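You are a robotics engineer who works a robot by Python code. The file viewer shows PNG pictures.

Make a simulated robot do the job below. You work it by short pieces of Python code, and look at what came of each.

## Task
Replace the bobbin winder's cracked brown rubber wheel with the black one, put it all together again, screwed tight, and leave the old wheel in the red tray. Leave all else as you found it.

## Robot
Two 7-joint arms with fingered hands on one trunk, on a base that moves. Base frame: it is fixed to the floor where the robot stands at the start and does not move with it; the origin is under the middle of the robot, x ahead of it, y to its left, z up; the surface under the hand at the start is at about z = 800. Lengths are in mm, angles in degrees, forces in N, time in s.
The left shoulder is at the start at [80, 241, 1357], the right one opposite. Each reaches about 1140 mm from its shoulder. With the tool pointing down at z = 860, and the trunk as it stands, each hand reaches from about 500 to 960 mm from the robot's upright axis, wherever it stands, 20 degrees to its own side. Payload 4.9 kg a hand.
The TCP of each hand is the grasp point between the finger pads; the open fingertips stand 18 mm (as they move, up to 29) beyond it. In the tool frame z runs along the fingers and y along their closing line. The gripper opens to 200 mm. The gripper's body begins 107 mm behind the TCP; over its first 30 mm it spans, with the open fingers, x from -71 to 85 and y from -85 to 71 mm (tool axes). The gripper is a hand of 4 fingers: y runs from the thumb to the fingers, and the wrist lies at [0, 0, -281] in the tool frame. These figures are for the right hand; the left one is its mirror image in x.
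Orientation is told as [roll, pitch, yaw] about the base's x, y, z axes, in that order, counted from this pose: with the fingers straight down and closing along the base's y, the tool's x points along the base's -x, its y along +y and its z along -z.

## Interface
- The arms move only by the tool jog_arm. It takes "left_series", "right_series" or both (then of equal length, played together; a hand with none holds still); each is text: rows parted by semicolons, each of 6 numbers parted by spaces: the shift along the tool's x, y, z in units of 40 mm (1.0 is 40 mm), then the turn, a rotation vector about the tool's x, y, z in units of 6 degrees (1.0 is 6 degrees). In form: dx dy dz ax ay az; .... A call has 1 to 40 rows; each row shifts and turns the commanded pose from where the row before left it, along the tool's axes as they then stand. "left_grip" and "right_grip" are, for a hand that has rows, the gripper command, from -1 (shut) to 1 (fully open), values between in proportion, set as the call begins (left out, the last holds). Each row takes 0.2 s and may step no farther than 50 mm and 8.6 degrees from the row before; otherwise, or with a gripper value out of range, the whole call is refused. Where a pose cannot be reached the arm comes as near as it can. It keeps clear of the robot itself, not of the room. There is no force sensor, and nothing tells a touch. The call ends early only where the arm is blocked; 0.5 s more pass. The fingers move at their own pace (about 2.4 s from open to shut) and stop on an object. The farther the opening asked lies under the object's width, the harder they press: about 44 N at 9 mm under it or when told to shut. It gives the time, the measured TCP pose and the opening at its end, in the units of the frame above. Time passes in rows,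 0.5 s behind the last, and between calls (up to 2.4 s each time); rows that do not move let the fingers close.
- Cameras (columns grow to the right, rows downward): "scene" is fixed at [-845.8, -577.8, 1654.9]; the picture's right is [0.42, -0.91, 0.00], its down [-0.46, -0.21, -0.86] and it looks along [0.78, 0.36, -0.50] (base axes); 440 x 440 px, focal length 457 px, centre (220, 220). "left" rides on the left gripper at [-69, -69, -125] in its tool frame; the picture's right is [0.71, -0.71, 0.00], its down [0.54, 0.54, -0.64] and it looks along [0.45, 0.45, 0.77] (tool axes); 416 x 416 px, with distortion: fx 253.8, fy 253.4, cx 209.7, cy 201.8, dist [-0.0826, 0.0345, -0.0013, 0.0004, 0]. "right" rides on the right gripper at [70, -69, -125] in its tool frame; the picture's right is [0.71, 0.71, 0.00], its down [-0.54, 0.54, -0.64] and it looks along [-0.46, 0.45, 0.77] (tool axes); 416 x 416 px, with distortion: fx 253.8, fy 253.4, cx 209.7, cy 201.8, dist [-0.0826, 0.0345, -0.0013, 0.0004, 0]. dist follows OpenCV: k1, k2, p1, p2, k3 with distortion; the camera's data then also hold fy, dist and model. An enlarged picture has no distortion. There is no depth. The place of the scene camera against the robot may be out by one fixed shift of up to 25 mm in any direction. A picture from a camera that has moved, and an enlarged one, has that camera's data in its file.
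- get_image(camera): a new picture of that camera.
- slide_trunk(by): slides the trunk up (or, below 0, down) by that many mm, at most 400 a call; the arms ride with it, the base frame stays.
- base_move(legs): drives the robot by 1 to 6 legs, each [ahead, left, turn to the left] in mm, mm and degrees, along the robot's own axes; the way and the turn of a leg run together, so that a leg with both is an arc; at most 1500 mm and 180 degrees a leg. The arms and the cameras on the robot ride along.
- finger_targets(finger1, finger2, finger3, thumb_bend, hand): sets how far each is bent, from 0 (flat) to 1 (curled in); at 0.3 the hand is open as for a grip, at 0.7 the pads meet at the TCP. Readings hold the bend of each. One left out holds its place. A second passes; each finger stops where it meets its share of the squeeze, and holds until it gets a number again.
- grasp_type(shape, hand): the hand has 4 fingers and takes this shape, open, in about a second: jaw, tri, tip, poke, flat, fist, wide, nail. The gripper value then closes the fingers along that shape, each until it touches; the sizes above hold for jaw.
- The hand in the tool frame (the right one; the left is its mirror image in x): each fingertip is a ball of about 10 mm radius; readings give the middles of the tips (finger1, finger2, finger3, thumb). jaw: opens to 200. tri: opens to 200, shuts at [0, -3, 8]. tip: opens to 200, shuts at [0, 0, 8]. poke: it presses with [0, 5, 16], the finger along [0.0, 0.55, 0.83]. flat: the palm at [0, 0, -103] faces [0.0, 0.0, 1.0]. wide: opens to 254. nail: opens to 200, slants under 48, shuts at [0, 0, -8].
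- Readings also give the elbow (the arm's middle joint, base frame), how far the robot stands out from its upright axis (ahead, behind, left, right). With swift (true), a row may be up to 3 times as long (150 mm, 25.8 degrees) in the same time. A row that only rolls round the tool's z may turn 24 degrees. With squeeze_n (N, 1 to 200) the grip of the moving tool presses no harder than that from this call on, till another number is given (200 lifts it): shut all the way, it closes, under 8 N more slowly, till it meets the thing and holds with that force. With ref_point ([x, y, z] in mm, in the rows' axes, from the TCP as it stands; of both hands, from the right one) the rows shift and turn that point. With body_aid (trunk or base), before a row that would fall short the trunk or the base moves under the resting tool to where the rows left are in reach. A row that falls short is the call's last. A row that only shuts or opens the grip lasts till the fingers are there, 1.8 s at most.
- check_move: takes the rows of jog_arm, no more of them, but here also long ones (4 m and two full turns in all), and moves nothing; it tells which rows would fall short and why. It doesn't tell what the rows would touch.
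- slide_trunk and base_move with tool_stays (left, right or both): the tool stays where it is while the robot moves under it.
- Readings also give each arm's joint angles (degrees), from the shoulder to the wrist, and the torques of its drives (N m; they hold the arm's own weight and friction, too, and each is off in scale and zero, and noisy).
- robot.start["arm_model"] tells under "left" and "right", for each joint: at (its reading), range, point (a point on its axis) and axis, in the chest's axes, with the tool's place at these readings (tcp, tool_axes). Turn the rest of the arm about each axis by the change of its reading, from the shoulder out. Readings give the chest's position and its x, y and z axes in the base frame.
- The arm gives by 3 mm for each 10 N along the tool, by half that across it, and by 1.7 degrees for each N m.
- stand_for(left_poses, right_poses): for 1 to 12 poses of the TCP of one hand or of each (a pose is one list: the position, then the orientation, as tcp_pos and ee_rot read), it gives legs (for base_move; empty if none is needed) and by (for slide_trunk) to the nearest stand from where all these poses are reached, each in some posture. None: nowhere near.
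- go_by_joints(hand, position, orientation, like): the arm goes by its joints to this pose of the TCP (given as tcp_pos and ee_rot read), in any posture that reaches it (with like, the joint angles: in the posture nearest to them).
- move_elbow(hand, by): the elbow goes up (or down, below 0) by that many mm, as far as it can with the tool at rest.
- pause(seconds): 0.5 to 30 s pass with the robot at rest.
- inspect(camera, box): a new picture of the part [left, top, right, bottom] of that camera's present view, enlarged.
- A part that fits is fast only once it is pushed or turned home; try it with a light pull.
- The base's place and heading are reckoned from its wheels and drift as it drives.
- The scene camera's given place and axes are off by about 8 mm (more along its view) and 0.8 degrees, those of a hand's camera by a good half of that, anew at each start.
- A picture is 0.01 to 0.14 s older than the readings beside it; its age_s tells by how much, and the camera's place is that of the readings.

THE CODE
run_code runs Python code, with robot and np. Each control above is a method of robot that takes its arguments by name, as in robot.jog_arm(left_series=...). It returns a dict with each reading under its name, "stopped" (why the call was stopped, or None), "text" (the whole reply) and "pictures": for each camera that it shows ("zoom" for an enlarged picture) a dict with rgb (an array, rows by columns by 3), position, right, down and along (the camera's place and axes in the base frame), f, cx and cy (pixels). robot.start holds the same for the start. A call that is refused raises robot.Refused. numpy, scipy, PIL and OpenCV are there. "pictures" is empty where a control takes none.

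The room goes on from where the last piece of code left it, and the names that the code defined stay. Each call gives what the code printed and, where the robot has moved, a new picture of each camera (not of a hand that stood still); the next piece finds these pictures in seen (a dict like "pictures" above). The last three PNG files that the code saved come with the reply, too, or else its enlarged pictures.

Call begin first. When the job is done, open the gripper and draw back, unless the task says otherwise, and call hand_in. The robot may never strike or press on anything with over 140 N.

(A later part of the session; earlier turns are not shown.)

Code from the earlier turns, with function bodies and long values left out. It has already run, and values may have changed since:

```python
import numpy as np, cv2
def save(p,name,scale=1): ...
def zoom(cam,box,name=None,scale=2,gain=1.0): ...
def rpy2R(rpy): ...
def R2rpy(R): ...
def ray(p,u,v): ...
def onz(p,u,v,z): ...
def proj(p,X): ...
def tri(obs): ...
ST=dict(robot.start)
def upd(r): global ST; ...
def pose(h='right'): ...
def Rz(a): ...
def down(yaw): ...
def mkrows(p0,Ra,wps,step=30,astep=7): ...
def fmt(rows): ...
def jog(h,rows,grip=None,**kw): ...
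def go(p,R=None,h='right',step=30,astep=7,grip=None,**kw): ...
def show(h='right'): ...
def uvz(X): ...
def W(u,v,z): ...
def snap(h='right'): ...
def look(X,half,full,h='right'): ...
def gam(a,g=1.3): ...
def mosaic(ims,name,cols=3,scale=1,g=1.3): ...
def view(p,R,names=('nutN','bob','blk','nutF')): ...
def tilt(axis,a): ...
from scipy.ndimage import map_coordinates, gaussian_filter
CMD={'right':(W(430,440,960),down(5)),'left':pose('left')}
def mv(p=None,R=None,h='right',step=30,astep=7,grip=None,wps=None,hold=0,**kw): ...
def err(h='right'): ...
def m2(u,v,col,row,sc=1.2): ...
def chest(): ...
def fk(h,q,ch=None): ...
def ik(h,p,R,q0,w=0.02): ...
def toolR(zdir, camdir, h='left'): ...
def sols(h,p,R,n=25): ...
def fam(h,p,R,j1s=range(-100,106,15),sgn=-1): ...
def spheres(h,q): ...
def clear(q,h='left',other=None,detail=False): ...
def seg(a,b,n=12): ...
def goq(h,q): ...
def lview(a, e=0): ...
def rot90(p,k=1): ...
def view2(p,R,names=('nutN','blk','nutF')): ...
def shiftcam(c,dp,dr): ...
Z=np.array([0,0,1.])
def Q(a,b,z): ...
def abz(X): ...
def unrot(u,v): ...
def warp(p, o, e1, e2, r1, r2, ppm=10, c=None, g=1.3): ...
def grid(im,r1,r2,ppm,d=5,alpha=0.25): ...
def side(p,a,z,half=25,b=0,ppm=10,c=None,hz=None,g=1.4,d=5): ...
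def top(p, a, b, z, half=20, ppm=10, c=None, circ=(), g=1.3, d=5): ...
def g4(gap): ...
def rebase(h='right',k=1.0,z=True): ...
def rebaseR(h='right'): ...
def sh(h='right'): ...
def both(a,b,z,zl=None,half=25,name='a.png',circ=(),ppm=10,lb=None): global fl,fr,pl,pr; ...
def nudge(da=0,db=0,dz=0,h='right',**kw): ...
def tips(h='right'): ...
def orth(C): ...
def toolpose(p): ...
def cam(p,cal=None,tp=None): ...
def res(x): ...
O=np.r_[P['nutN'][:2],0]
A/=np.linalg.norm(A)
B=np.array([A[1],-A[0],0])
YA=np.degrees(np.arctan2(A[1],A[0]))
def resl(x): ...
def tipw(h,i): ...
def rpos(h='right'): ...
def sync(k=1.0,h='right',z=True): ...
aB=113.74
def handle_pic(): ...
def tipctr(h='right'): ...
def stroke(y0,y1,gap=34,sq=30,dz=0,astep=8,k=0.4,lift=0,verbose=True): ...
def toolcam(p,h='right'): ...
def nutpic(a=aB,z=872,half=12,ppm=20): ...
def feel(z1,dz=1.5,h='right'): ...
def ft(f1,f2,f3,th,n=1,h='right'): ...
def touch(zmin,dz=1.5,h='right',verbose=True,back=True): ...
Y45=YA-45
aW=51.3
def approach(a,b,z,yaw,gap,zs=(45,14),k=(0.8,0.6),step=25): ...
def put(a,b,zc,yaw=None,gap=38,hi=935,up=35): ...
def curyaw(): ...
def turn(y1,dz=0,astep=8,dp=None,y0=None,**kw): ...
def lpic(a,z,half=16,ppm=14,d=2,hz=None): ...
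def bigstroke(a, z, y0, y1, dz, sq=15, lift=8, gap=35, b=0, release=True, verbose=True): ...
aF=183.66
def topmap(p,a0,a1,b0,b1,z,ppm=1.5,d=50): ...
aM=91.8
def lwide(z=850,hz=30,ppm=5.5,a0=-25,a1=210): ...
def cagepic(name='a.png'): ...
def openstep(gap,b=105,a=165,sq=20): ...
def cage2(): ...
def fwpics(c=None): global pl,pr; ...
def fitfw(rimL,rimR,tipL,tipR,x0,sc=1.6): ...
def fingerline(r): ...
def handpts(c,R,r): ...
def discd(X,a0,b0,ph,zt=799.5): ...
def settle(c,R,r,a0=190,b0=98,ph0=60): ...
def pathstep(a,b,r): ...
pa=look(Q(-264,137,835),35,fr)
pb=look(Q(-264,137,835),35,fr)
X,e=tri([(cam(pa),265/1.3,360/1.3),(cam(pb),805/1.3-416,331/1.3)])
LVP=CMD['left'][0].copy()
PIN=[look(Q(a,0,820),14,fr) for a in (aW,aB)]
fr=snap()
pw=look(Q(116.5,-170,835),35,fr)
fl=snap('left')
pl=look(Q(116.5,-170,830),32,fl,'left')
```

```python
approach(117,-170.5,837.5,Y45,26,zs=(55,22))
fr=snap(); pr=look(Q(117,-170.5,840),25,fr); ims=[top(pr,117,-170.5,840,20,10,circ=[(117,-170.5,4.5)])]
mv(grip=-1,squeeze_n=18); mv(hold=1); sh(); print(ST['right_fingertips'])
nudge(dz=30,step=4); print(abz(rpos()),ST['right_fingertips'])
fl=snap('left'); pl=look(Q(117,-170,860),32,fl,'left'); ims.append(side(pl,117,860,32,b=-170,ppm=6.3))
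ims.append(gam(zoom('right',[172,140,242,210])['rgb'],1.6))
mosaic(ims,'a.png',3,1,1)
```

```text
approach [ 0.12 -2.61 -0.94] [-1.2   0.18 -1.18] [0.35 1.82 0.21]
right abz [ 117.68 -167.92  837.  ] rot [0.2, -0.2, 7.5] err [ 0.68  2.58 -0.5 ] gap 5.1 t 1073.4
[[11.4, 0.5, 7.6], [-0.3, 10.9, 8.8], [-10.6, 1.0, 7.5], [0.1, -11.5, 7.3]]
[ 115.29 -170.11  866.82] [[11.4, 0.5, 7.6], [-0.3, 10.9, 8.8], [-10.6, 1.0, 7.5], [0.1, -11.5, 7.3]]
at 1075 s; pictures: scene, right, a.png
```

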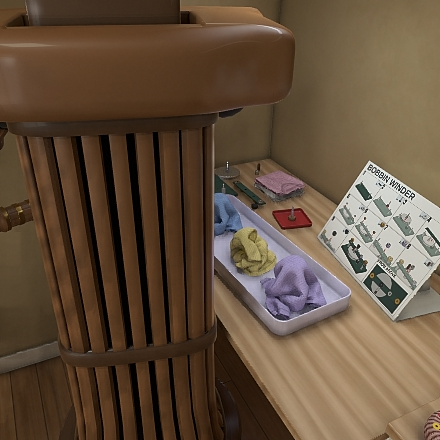

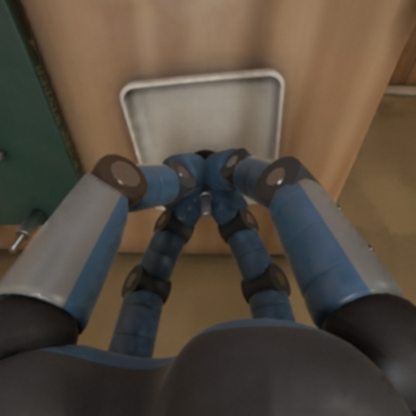

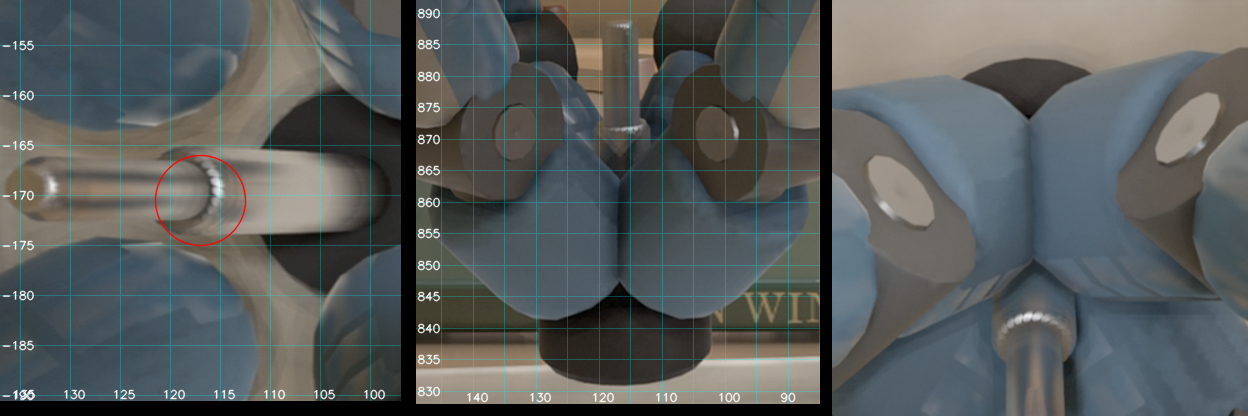

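```python
nudge(dz=60,step=12); mv(Q(51.7,0,925),step=18); 
mv(LVP+B*20-Z*8,h='left',step=15); print([tipw('left',i) for i in range(4)])
sync(0.8); mv(Q(51.7,0,880),down(Y45+90),step=10); sync(0.7); mv(Q(51.7,0,868),step=6); print(abz(rpos()))
ims=[lpic(51.7,855,22,10,d=2,hz=42)]
mv(R=down(Y45)); print(abz(rpos())); ims.append(lpic(51.7,855,22,10,d=2,hz=42))
mosaic(ims,'a.png',2,1,1)
```

```text
[array([ 117.89, -240.8 ,  840.61]), array([   7.01, -194.01,  840.59]), array([  12.57, -178.59,  959.97]), array([ 124.11, -226.21,  959.98])]
[ 51.58  -0.64 869.18]
[ 51.3    0.23 868.54]
at 1089 s; pictures: scene, right, left, a.png
```

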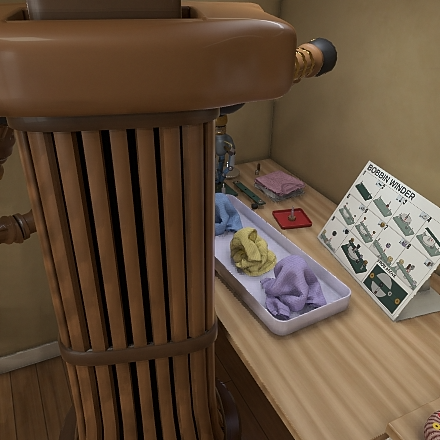

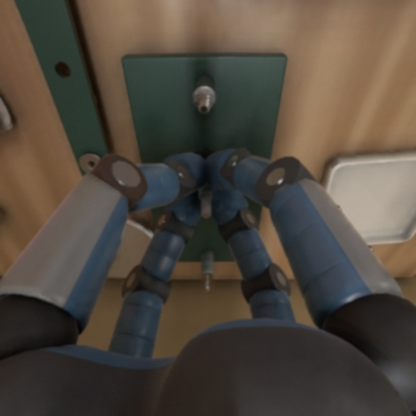

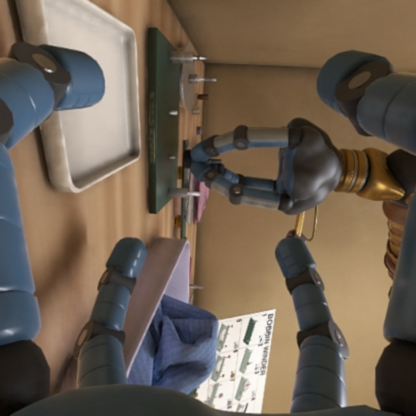

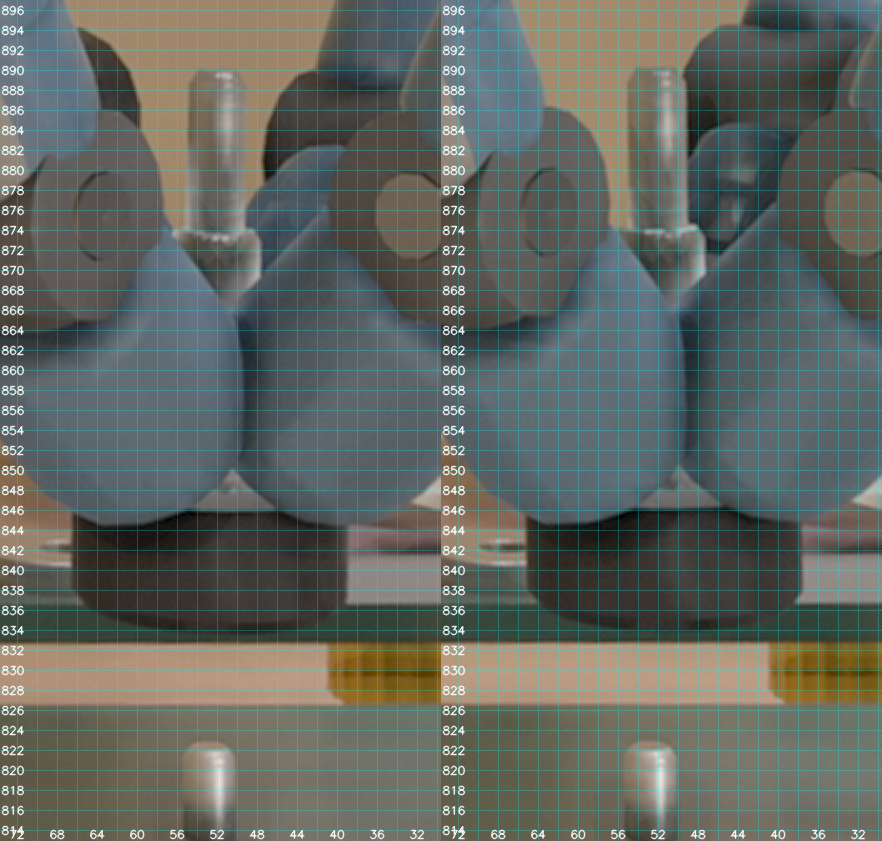

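```python
nudge(1.3,0,-11,step=3)
def bcheck(items,half=8,ppm=20,g=1.5):
    fr=snap(); return [top(look(Q(a,0,z),half,fr),a,0,z,half,ppm,d=2,g=g) for a,z in items]
def wcheck():
    z=rpos()[2]; print(abz(rpos()))
    ims=bcheck([(0,861),(51.7,z+21.3),(aF,861)]); ims.append(lpic(51.7,826,18,12,d=2,hz=13)); return ims
mosaic(wcheck(),'a.png',4,1,1)
```

```text
[ 52.37  -0.32 857.16]
at 1090 s; pictures: scene, right, a.png
```

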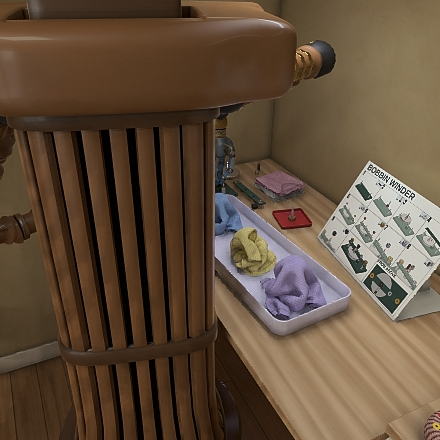

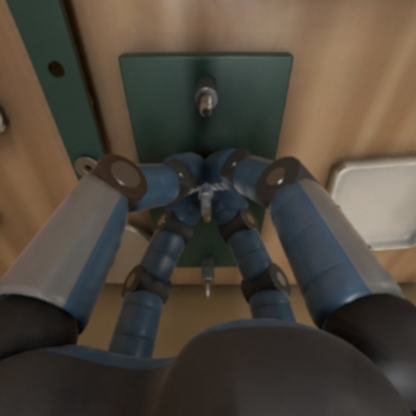

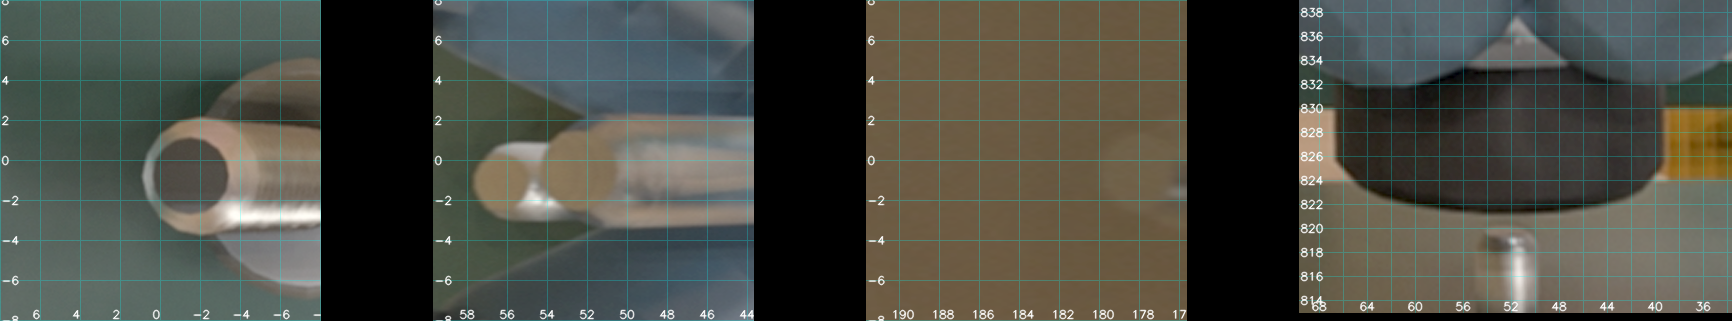

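```python
nudge(-0.6,-0.8,-1); ims=wcheck()
sync(1.0); z0=CMD['right'][0][2]
zc=touch(z0-7,dz=1.2,back=False)
ims+=wcheck(); mosaic(ims,'a.png',4,0.8,1)
```

```text
[ 51.88  -1.84 857.49]
no contact [(np.float64(855.1), np.float64(855.4)), (np.float64(853.9), np.float64(853.1)), (np.float64(852.7), np.float64(852.3)), (np.float64(851.5), np.float64(850.1)), (np.float64(850.5), np.float64(849.0))]
[ 53.31  -1.42 848.97]
at 1094 s; pictures: scene, right, a.png
```

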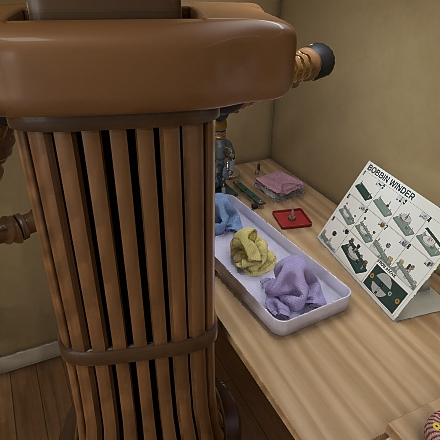

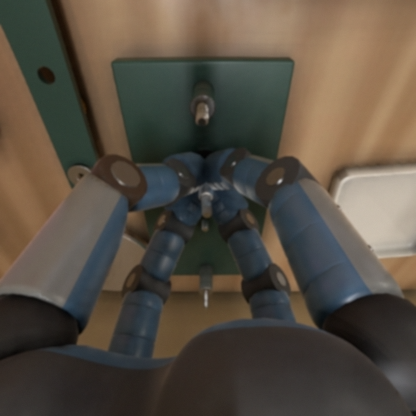

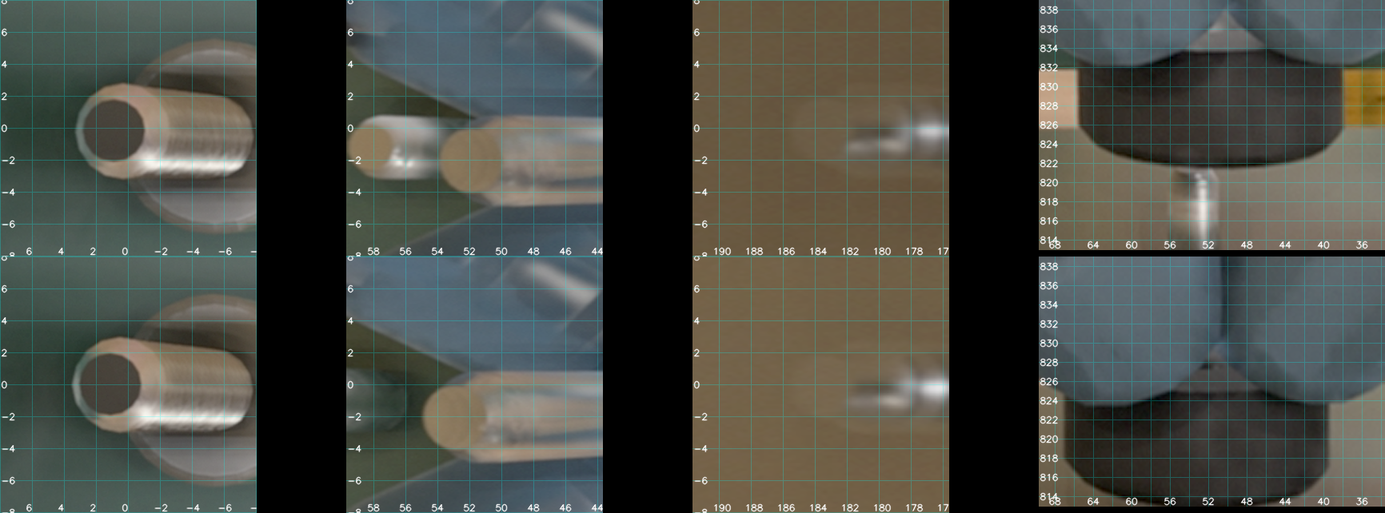

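```python
nudge(0,1.0,0); touch(CMD['right'][0][2]-6,dz=1.0)
mv(grip=g4(30)); nudge(dz=50,step=8)
ims=[lpic(51.7,840,22,10,d=2,hz=32)]+bcheck([(0,861),(51.7,866.5)],8,30)
mosaic(ims,'a.png',3,0.9,1)
```

```text
no contact [(np.float64(848.5), np.float64(847.5)), (np.float64(847.5), np.float64(847.5)), (np.float64(846.5), np.float64(846.6)), (np.float64(845.5), np.float64(845.3)), (np.float64(844.5), np.float64(845.1))]
at 1102 s; pictures: scene, right, a.png
```

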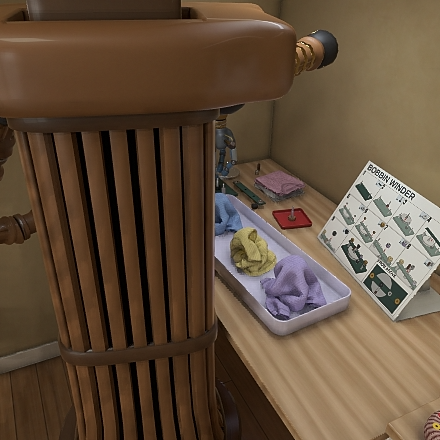

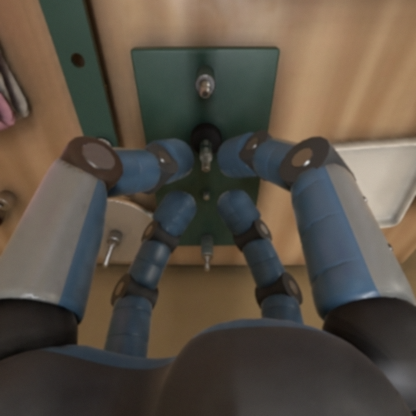

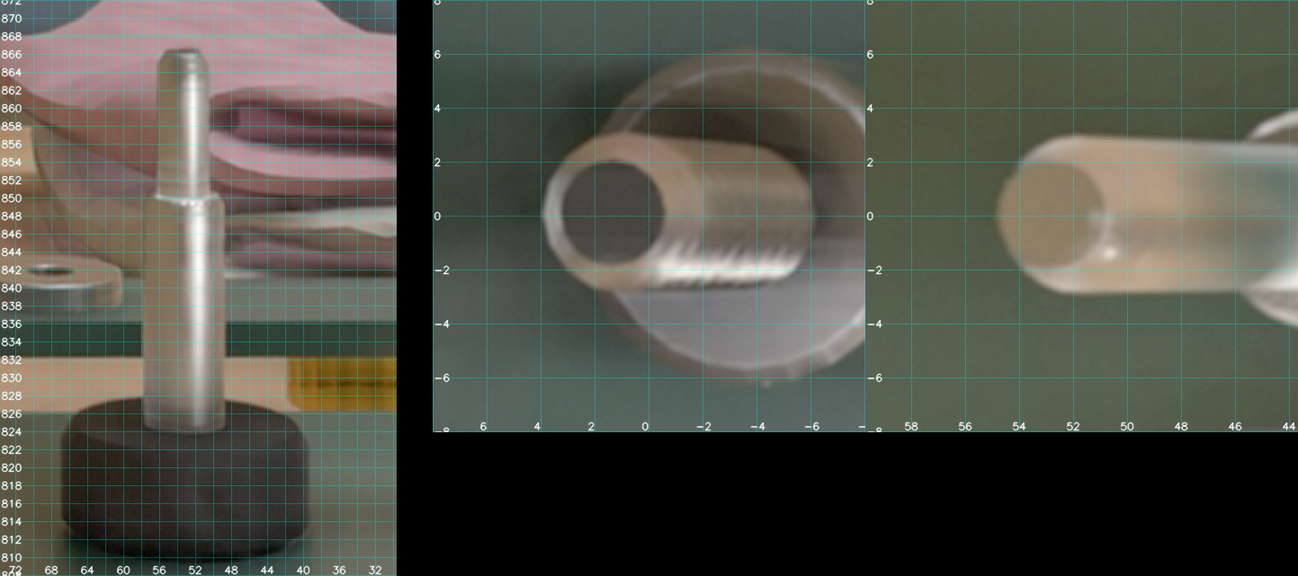

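```python
nudge(dz=50,step=15); mv(Q(175.3,109.6,935),down(Y45+10),grip=g4(122),step=20); mv(hold=1); sync(0.8)
mv(Q(175.3,109.6,870),step=15); print(sync(0.7))
fr=snap(); pr=look(Q(175.3,109.6,820),60,fr); ims=[top(pr,175.3,109.6,816.3,60,4.5,d=10,circ=[(175.3,109.6,54.5),(175.3,109.6,8)])]
mv(Q(175.3,109.6,838),step=10); print(sync(0.6)); mv(Q(175.3,109.6,823),step=5); print(sync(0))
def fwside(a,b,z,hz=28,ppm=5):
    fl=snap('left'); return side(look(Q(a,b,z),72,fl,'left'),a,z,70,b=b,ppm=ppm,hz=hz,d=10,g=1.5)
ims.append(fwside(175,110,830,50)); mosaic(ims,'a.png',2,1,1)
```

```text
[-1.07 -0.45 -2.19]
[ 0.16 -0.26  1.39]
[ 0.07 -0.33  0.27]
at 1110 s; pictures: scene, right, a.png
```

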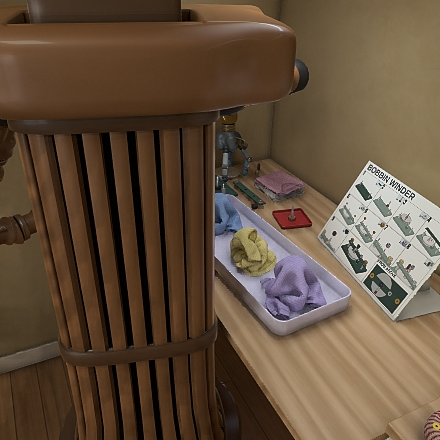

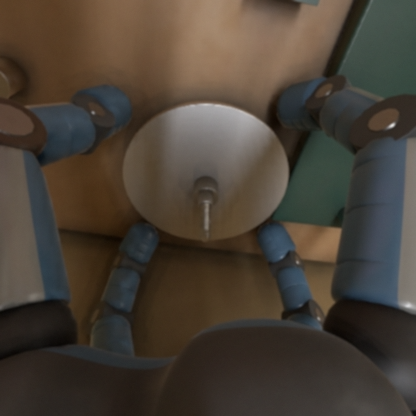

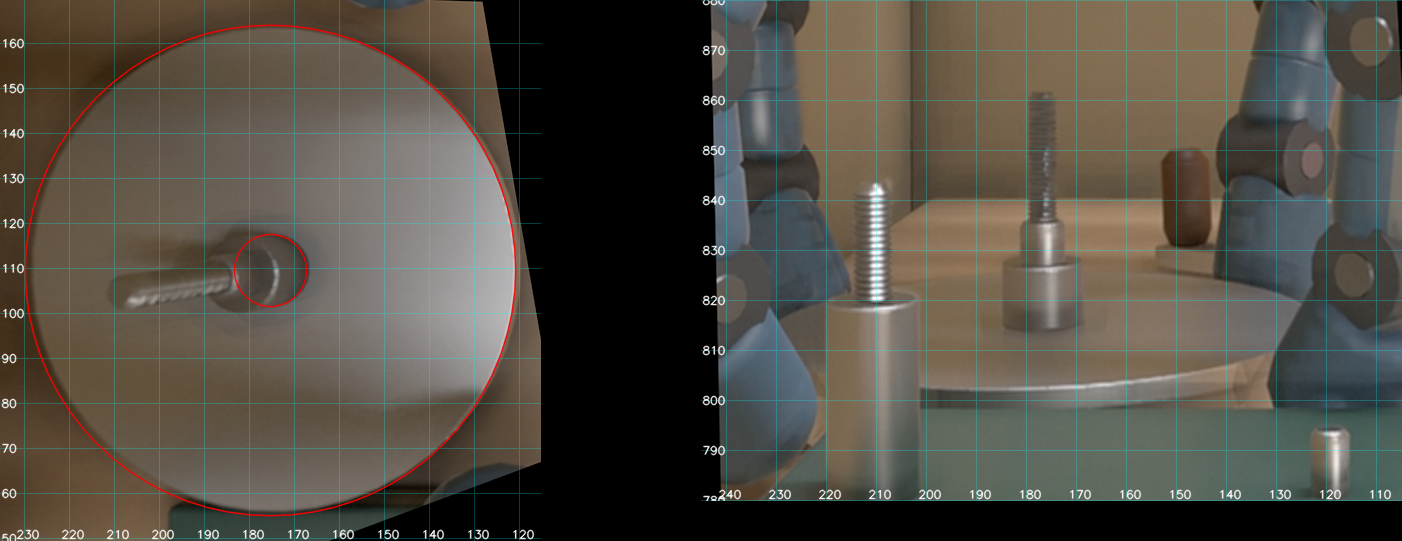

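```python
nudge(dz=-1.2); mv(grip=g4(103),squeeze_n=12); mv(hold=2); print(ST['right_finger_gap'],ST['right_fingertips'],abz(rpos()),ST['right_joint torques'])
ims=[fwside(175,110,830,40,4.5)]
nudge(dz=6,step=1.5); mv(hold=3); print(ST['right_finger_gap'],ST['right_fingertips'],abz(rpos()),ST['right_joint torques'])
ims.append(fwside(175,110,830,40,4.5)); mosaic(ims,'a.png',2,1,1)
```

```text
104.5 [[62.5, 0.3, 7.8], [-0.4, 61.0, 7.6], [-60.8, 0.0, 7.8], [-0.3, -61.8, 8.2]] [176.79 108.61 821.87] [-2.2, 31.24, 6.56, -3.98, -0.45, 0.18, 0.18]
104.5 [[62.5, 0.3, 7.8], [-0.4, 61.0, 7.6], [-60.8, 0.0, 7.8], [-0.3, -61.8, 8.2]] [176.37 108.8  826.73] [-2.12, 33.03, 6.73, -3.95, -0.32, -0.03, 0.16]
at 1115 s; pictures: scene, right, a.png
```

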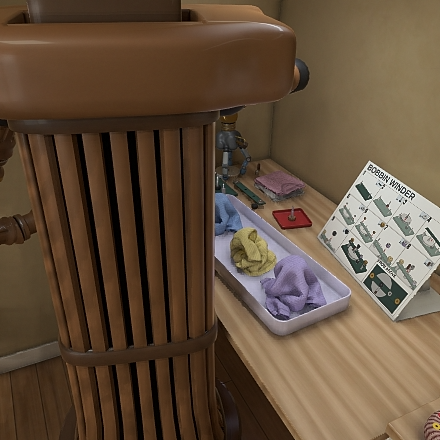

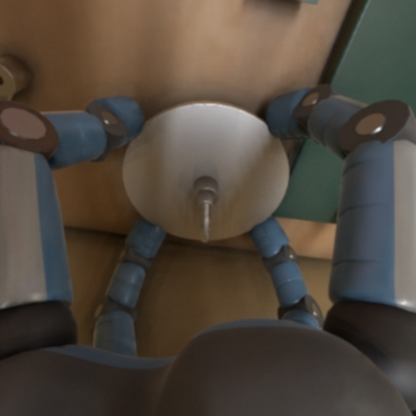

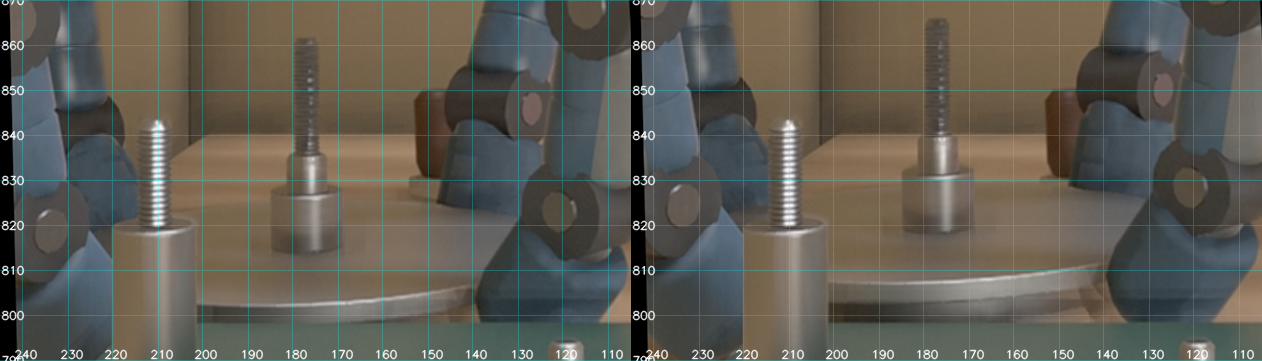

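```python
def inhand(box=[165,165,245,255]): return zoom('right',box)
i0=inhand(); upd(robot.pause(seconds=8)); i1=inhand()
g=lambda a: cv2.cvtColor(a['rgb'],cv2.COLOR_RGB2GRAY).astype(np.float32)
print('creep px',cv2.phaseCorrelate(g(i0),g(i1),cv2.createHanningWindow((416,416),cv2.CV_32F))[0], 140/i0['f'])
nudge(dz=78,step=6); mv(Q(114.2,0,905),down(Y45),step=8,astep=2); print(sync(0.8)); i2=inhand()
mv(Q(114.2,0,880),step=6); print(sync(0.6))
mosaic([i0,i2],'b.png',2,1,1.5)
save(lwide(850,40),'a.png')
```

```text
creep px (-1.1726339890788893, -3.2631455111647654) 0.12016135953995366
[ 0.71 -0.29 -0.9 ]
[ 2.29 -0.13 -0.67]
at 1131 s; pictures: scene, right, b.png, a.png
```

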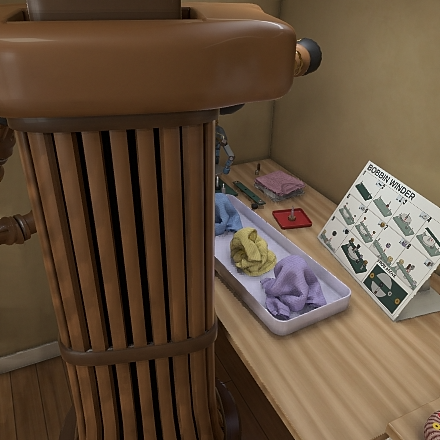

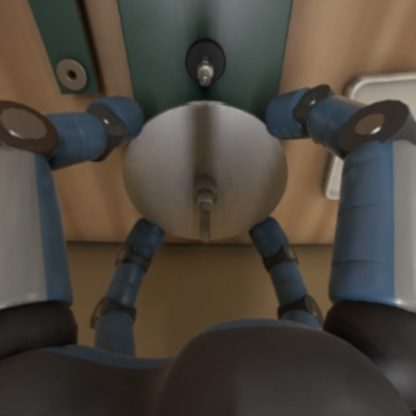

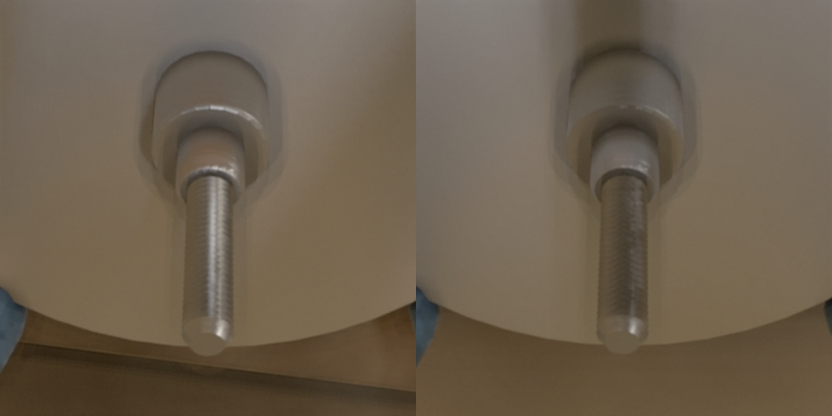

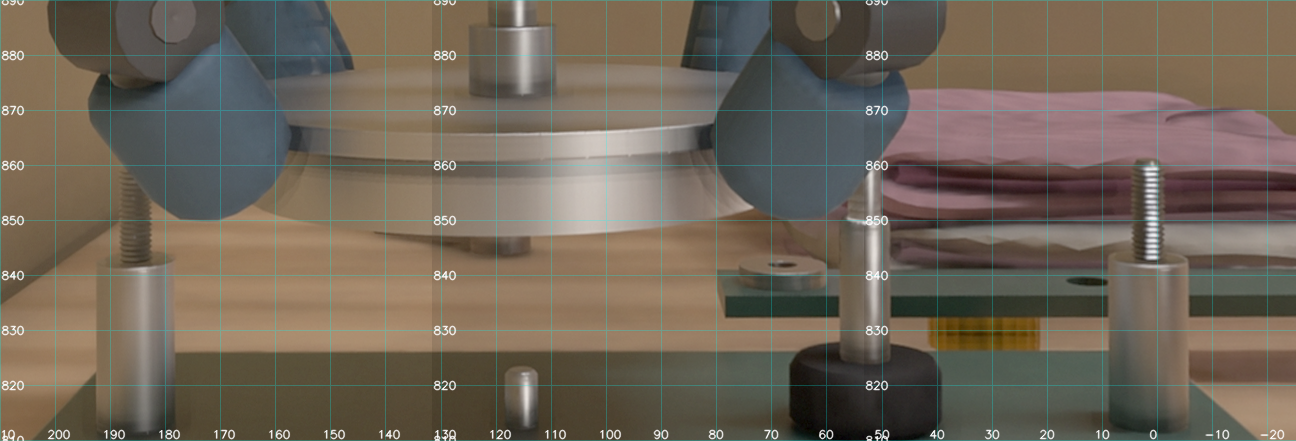

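```python
def pairfind(im,coord,c0,r,rng=4,dr=0.5):
    prof=gaussian_filter(im.astype(float).mean(0),(1.5,0)); gr=np.linalg.norm(np.gradient(prof,axis=0),axis=1)
    o=np.argsort(coord); G=lambda x: np.interp(x,coord[o],gr[o]); best=(-1,)
    for rr_ in np.arange(r-dr,r+dr+.01,0.1):
        cs=np.arange(c0-rng,c0+rng,0.05); sc=np.sqrt(G(cs-rr_)*G(cs+rr_)); i=sc.argmax()
        if sc[i]>best[0]: best=(sc[i],cs[i],rr_)
    return round(best[1],2),round(best[2],1),round(best[0],1)
def La(a,z0,z1,r,fl,b=0,rng=4):
    p=look(Q(a,b,(z0+z1)/2),max(r+6,12),fl,'left'); w=r+rng+2
    im=warp(p,O+B*b,A,Z,(a-w,a+w),(z0,z1),20); return pairfind(im,np.linspace(a-w,a+w,im.shape[1]),a,r,rng)
def Rb(a,z,r,fr,da=1,rng=4):
    # cross position of an upright cylinder, seen by the right camera from the -A side
    p=look(Q(a,0,z),max(r+6,10),fr); w=r+rng+2
    im=warp(p,O+A*a,B,Z,(-w,w),(z-da,z+da),20); return pairfind(im,np.linspace(-w,w,im.shape[1]),0,r,rng)
def fwmeas(pic=False):
    fl=snap('left'); fr=snap(); z=rpos()[2]; zt=z-6
    hub=La(115.5,zt+3,zt+9,8,fl); pf=La(185.5,816,822,7,fl) if False else None; pn=La(1.7,820,838,7,fl); sp=La(53.3,829,846,4.5,fl)
    hb=Rb(114,zt+6,8,fr,2); tb=Rb(114,zt+40,3,fr,3); sb=Rb(51.7,860,3,fr,3)
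    print('z',round(z,1),'hub',hub,'post',pn,'spindle',sp,'| hub b',hb,'tip b',tb,'spindle b',sb)
    da=hub[0]-(pn[0]+113.75+sp[0]+62.05)/2; db=hb[0]-sb[0]
    print('   da %.2f db %.2f'%(da,db)); return da,db
nudge(-1.0,0,-24,step=4); fwmeas()
save(lwide(840,35),'a.png'); zt=rpos()[2]-6
mosaic(bcheck([(114,zt),(114,zt+46.3),(51.7,866.5)],10,20),'b.png',3,1,1)
```

```text
z 855.6 hub (np.float64(114.95), np.float64(7.9), np.float64(2.5)) post (np.float64(1.45), np.float64(7.2), np.float64(3.6)) spindle (np.float64(53.75), np.float64(5.0), np.float64(0.3)) | hub b (np.float64(0.2), np.float64(8.5), np.float64(1.9)) tip b (np.float64(1.15), np.float64(2.9), np.float64(6.8)) spindle b (np.float64(0.5), np.float64(2.9), np.float64(6.3))
   da -0.55 db -0.30
at 1133 s; pictures: scene, right, a.png, b.png
```

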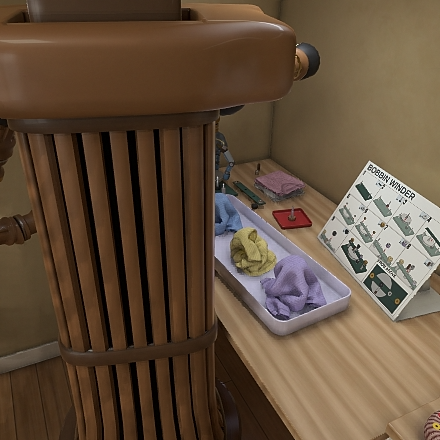

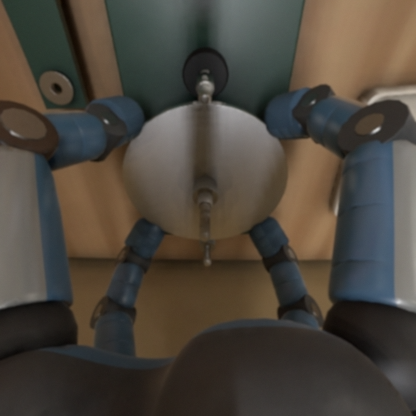

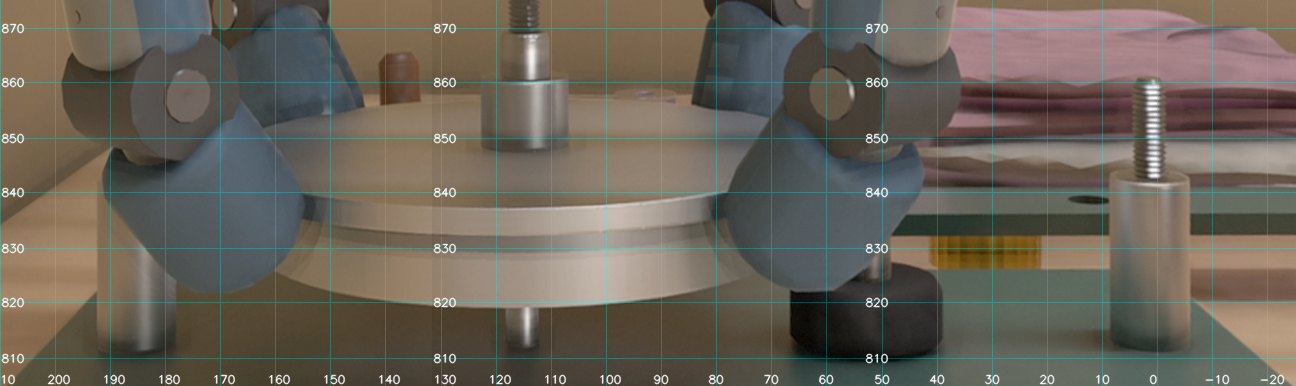

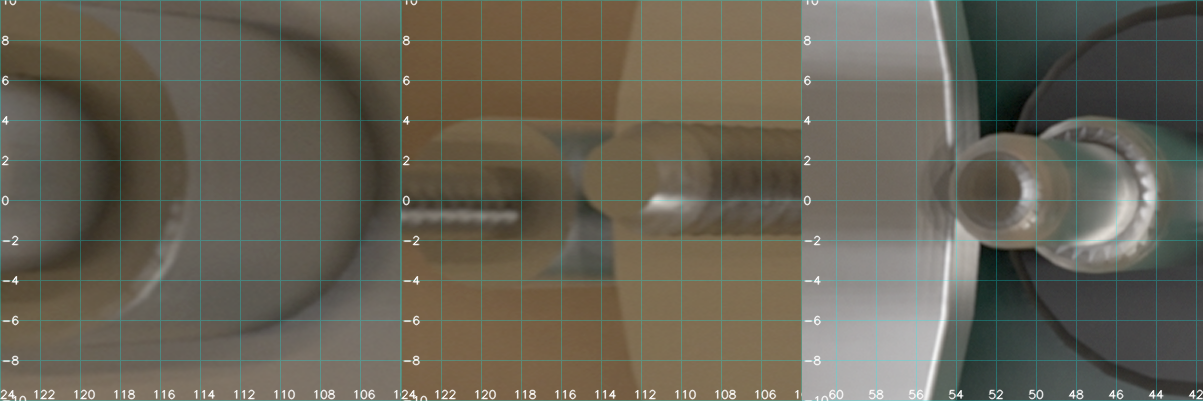

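```python
sync(1.0); nudge(0.5,-0.4,-4,step=2); fwmeas()
zc=touch(836,dz=1.2,back=False); print(ST['right_fingertips']); 
save(lwide(835,35),'a.png')
```

```text
z 852.1 hub (np.float64(115.45), np.float64(7.9), np.float64(4.1)) post (np.float64(1.65), np.float64(7.2), np.float64(3.5)) spindle (np.float64(50.8), np.float64(4.6), np.float64(0.3)) | hub b (np.float64(0.15), np.float64(7.9), np.float64(2.9)) tip b (np.float64(0.05), np.float64(2.9), np.float64(7.6)) spindle b (np.float64(0.5), np.float64(3.2), np.float64(7.4))
   da 1.33 db -0.35
no contact [(np.float64(839.6), np.float64(839.7)), (np.float64(838.4), np.float64(838.5)), (np.float64(837.2), np.float64(838.8)), (np.float64(836.0), np.float64(837.1)), (np.float64(836.0), np.float64(837.2))]
[[61.8, -0.2, 8.2], [0.4, 60.8, 8.0], [-61.4, 0.1, 7.9], [0.1, -62.2, 7.6]]
at 1141 s; pictures: scene, right, a.png
```

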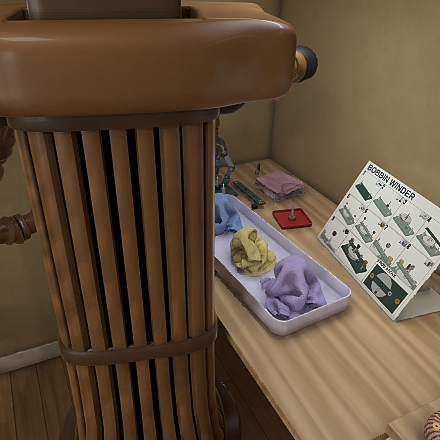

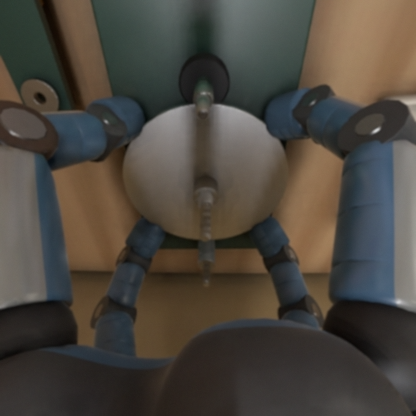

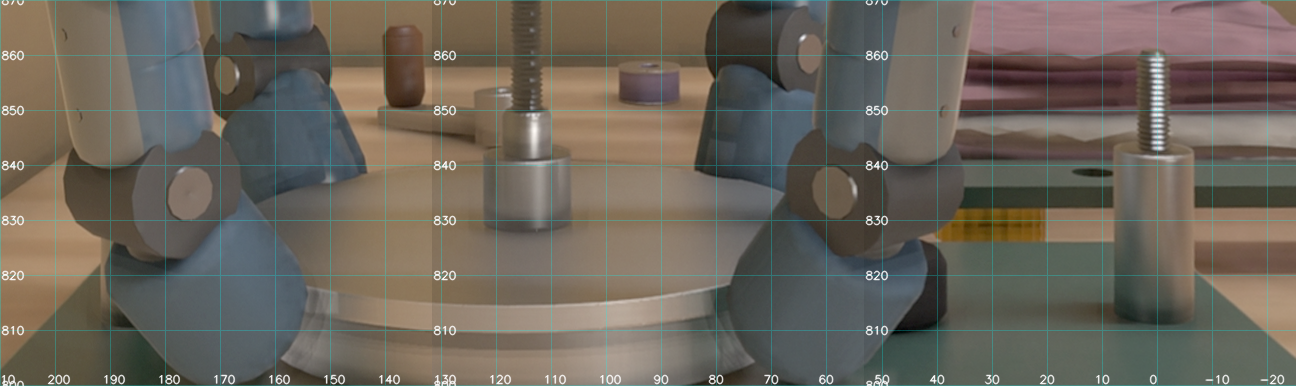

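```python
nudge(dz=-0.6); mv(grip=g4(124)); mv(hold=1); nudge(dz=75,step=10)
save(lwide(842,38),'a.png')
ims=bcheck([(51.7,866.5),(113.75,876.5),(aF,861)],8,25)
nudge(dz=25); mv(Q(-34.6,91.75,935),down(YA),step=22); upd(robot.grasp_type(shape='tip',hand='right')); mv(grip=g4(38),hold=1); sync(0.8)
mv(Q(-34.6,91.75,870),step=15); print(sync(0.7))
fr=snap(); BR1=[look(Q(a,91.75,824),18,fr) for a in (-34.6-aM,-34.6+aM)]
ims+=[top(p,a,91.75,824.3,16,12.5,d=2,g=1.5) for p,a in zip(BR1,(-34.6-aM,-34.6+aM))]
mosaic(ims,'b.png',3,1,1)
```

```text
[ 1.94 -0.03  2.31]
at 1154 s; pictures: scene, right, a.png, b.png
```

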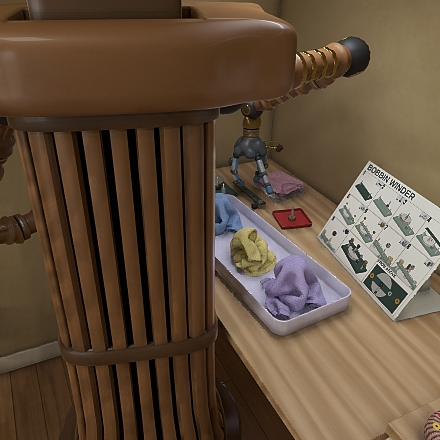

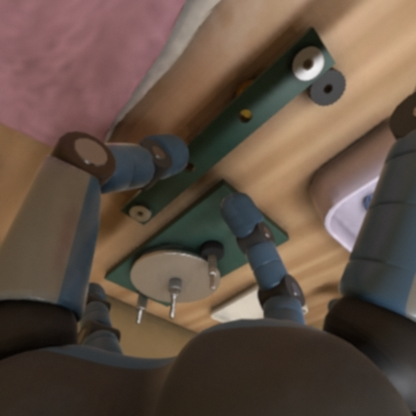

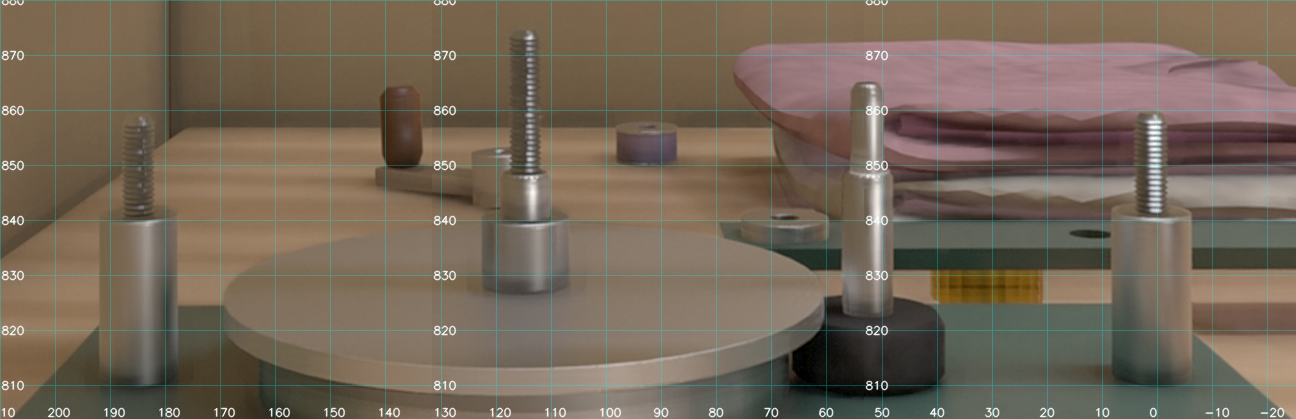

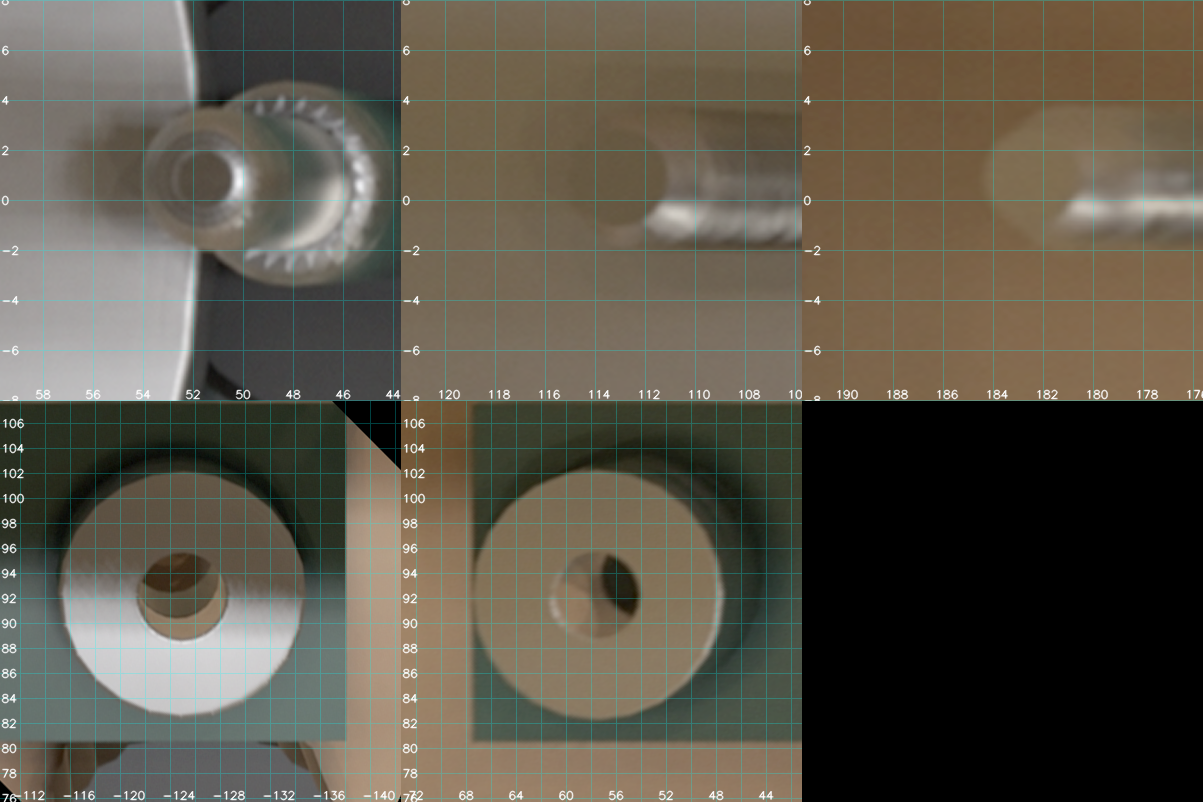

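```python
mv(Q(-33.8,91.8,840),step=10); print(sync(0.6)); mv(Q(-33.8,91.8,824.5),step=5); print(sync(0))
mv(grip=g4(19),squeeze_n=20); mv(hold=3); print(abz(rpos()),ST['right_fingertips'])
nudge(dz=6,step=1.5); print(abz(rpos()),ST['right_fingertips'])
nudge(dz=80,step=7); print(abz(rpos()),ST['right_fingertips'])
mv(Q(aM,91,912),step=8); mv(Q(aM,0,912),step=8); print(sync(0.8)); mv(Q(aM,0,893),step=5); print(sync(0.6))
save(lwide(872,28),'a.png')
def brtop():
    fr=snap(); z=rpos()[2]+BZ; print(abz(rpos()))
    ims=[top(look(Q(a,0,zz),h*1.1,fr),a,0,zz,h,200/h,d=2,g=1.5) for a,zz,h in ((0,z+3.5,12),(51.7,z,12),(aB,z,12),(aF,z+3.5,12))]
    return ims,fr
BZ=-4
ims,fr=brtop(); mosaic(ims+[fr],'b.png',3,1,1)
```

```text
[ 0.92  0.32 -1.02]
[-1.26 -0.54 -0.79]
[-33.92  91.51 822.95] [[116.9, -0.2, 6.2], [-0.2, 20.4, 6.5], [-117.0, -1.0, 5.5], [0.5, -21.2, 7.3]]
[-34.85  91.23 829.79] [[116.9, -0.2, 6.2], [-0.2, 20.4, 6.5], [-117.0, -1.0, 5.5], [0.5, -21.2, 7.3]]
[-34.84  92.48 911.83] [[116.9, -0.2, 6.2], [-0.2, 20.4, 6.5], [-117.0, -1.0, 5.5], [0.5, -21.2, 7.3]]
[ 0.5  -2.01  1.42]
[0.9  0.55 0.07]
[ 92.7    0.55 893.07]
at 1171 s; pictures: scene, right, a.png, b.png
```

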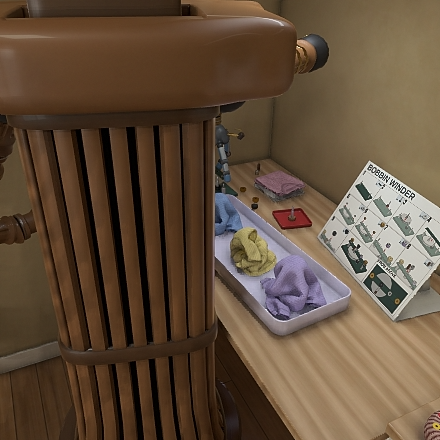

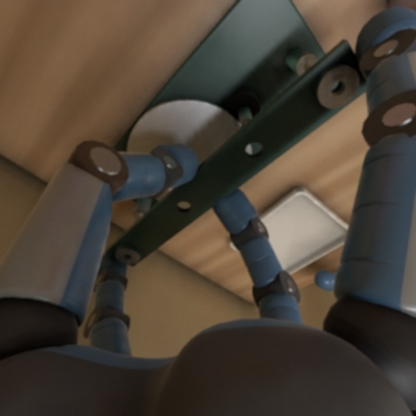

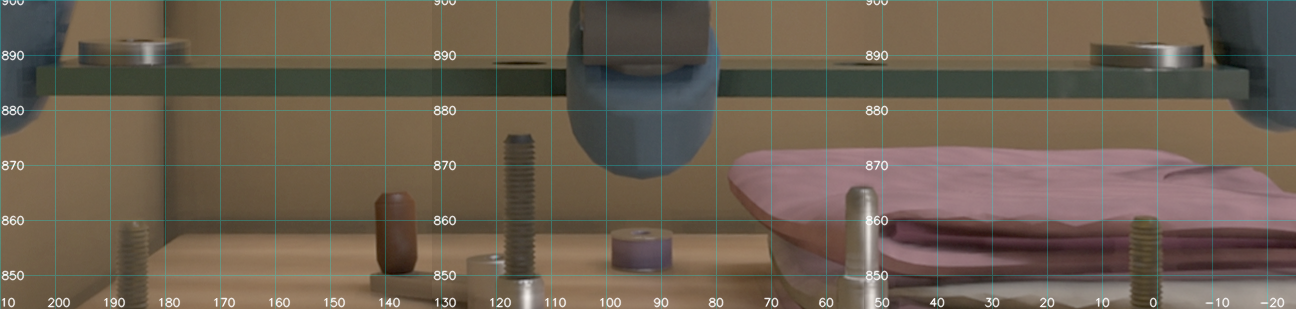

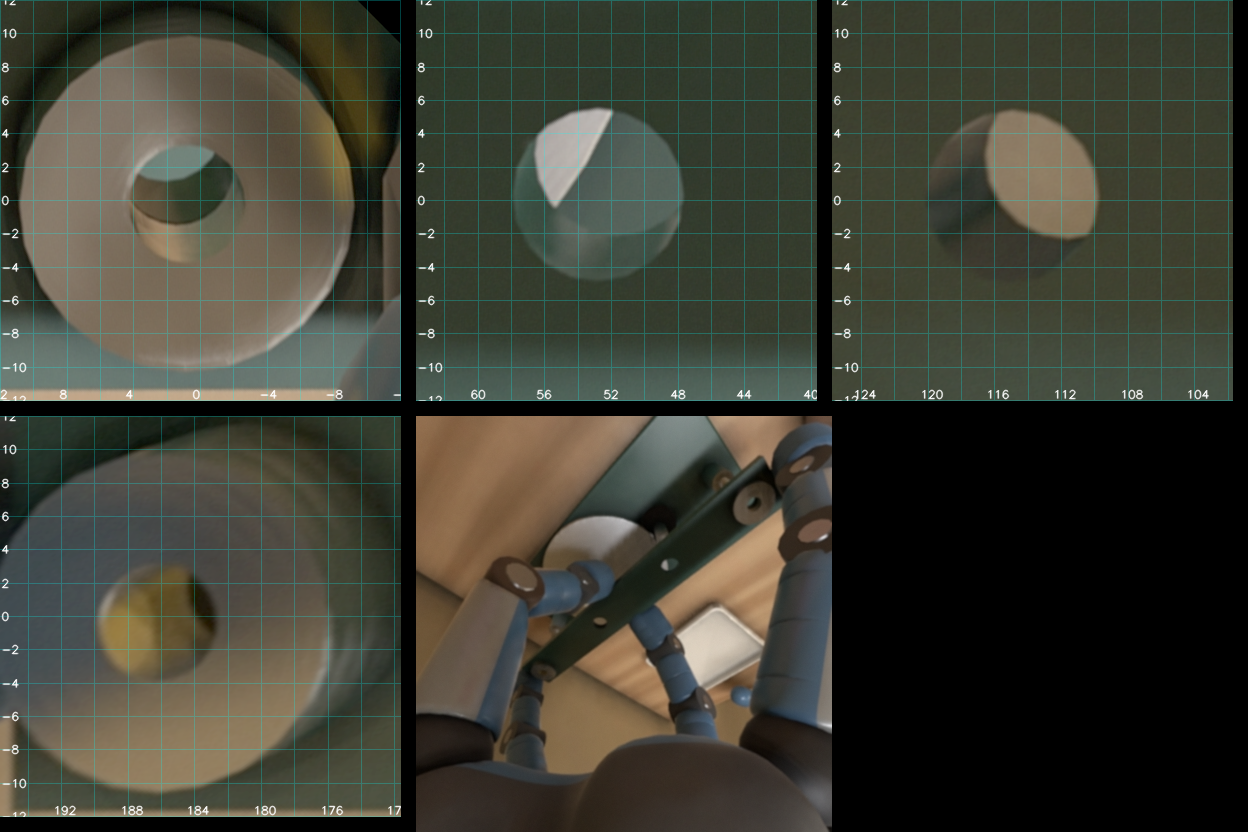

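```python
sync(1.0); touch(CMD['right'][0][2]-13,dz=2,back=False)
ims,fr=brtop(); mosaic(ims[1:3]+[top(look(Q(0,0,861),12,fr),0,0,861,12,200/12,d=2)],'b.png',3,1,1); save(lwide(866,18),'a.png')
```

```text
no contact [(np.float64(887.1), np.float64(885.4)), (np.float64(885.1), np.float64(883.8)), (np.float64(883.1), np.float64(881.4)), (np.float64(881.1), np.float64(879.0)), (np.float64(880.1), np.float64(879.1))]
[ 91.95   1.01 879.14]
at 1174 s; pictures: scene, right, b.png, a.png
```

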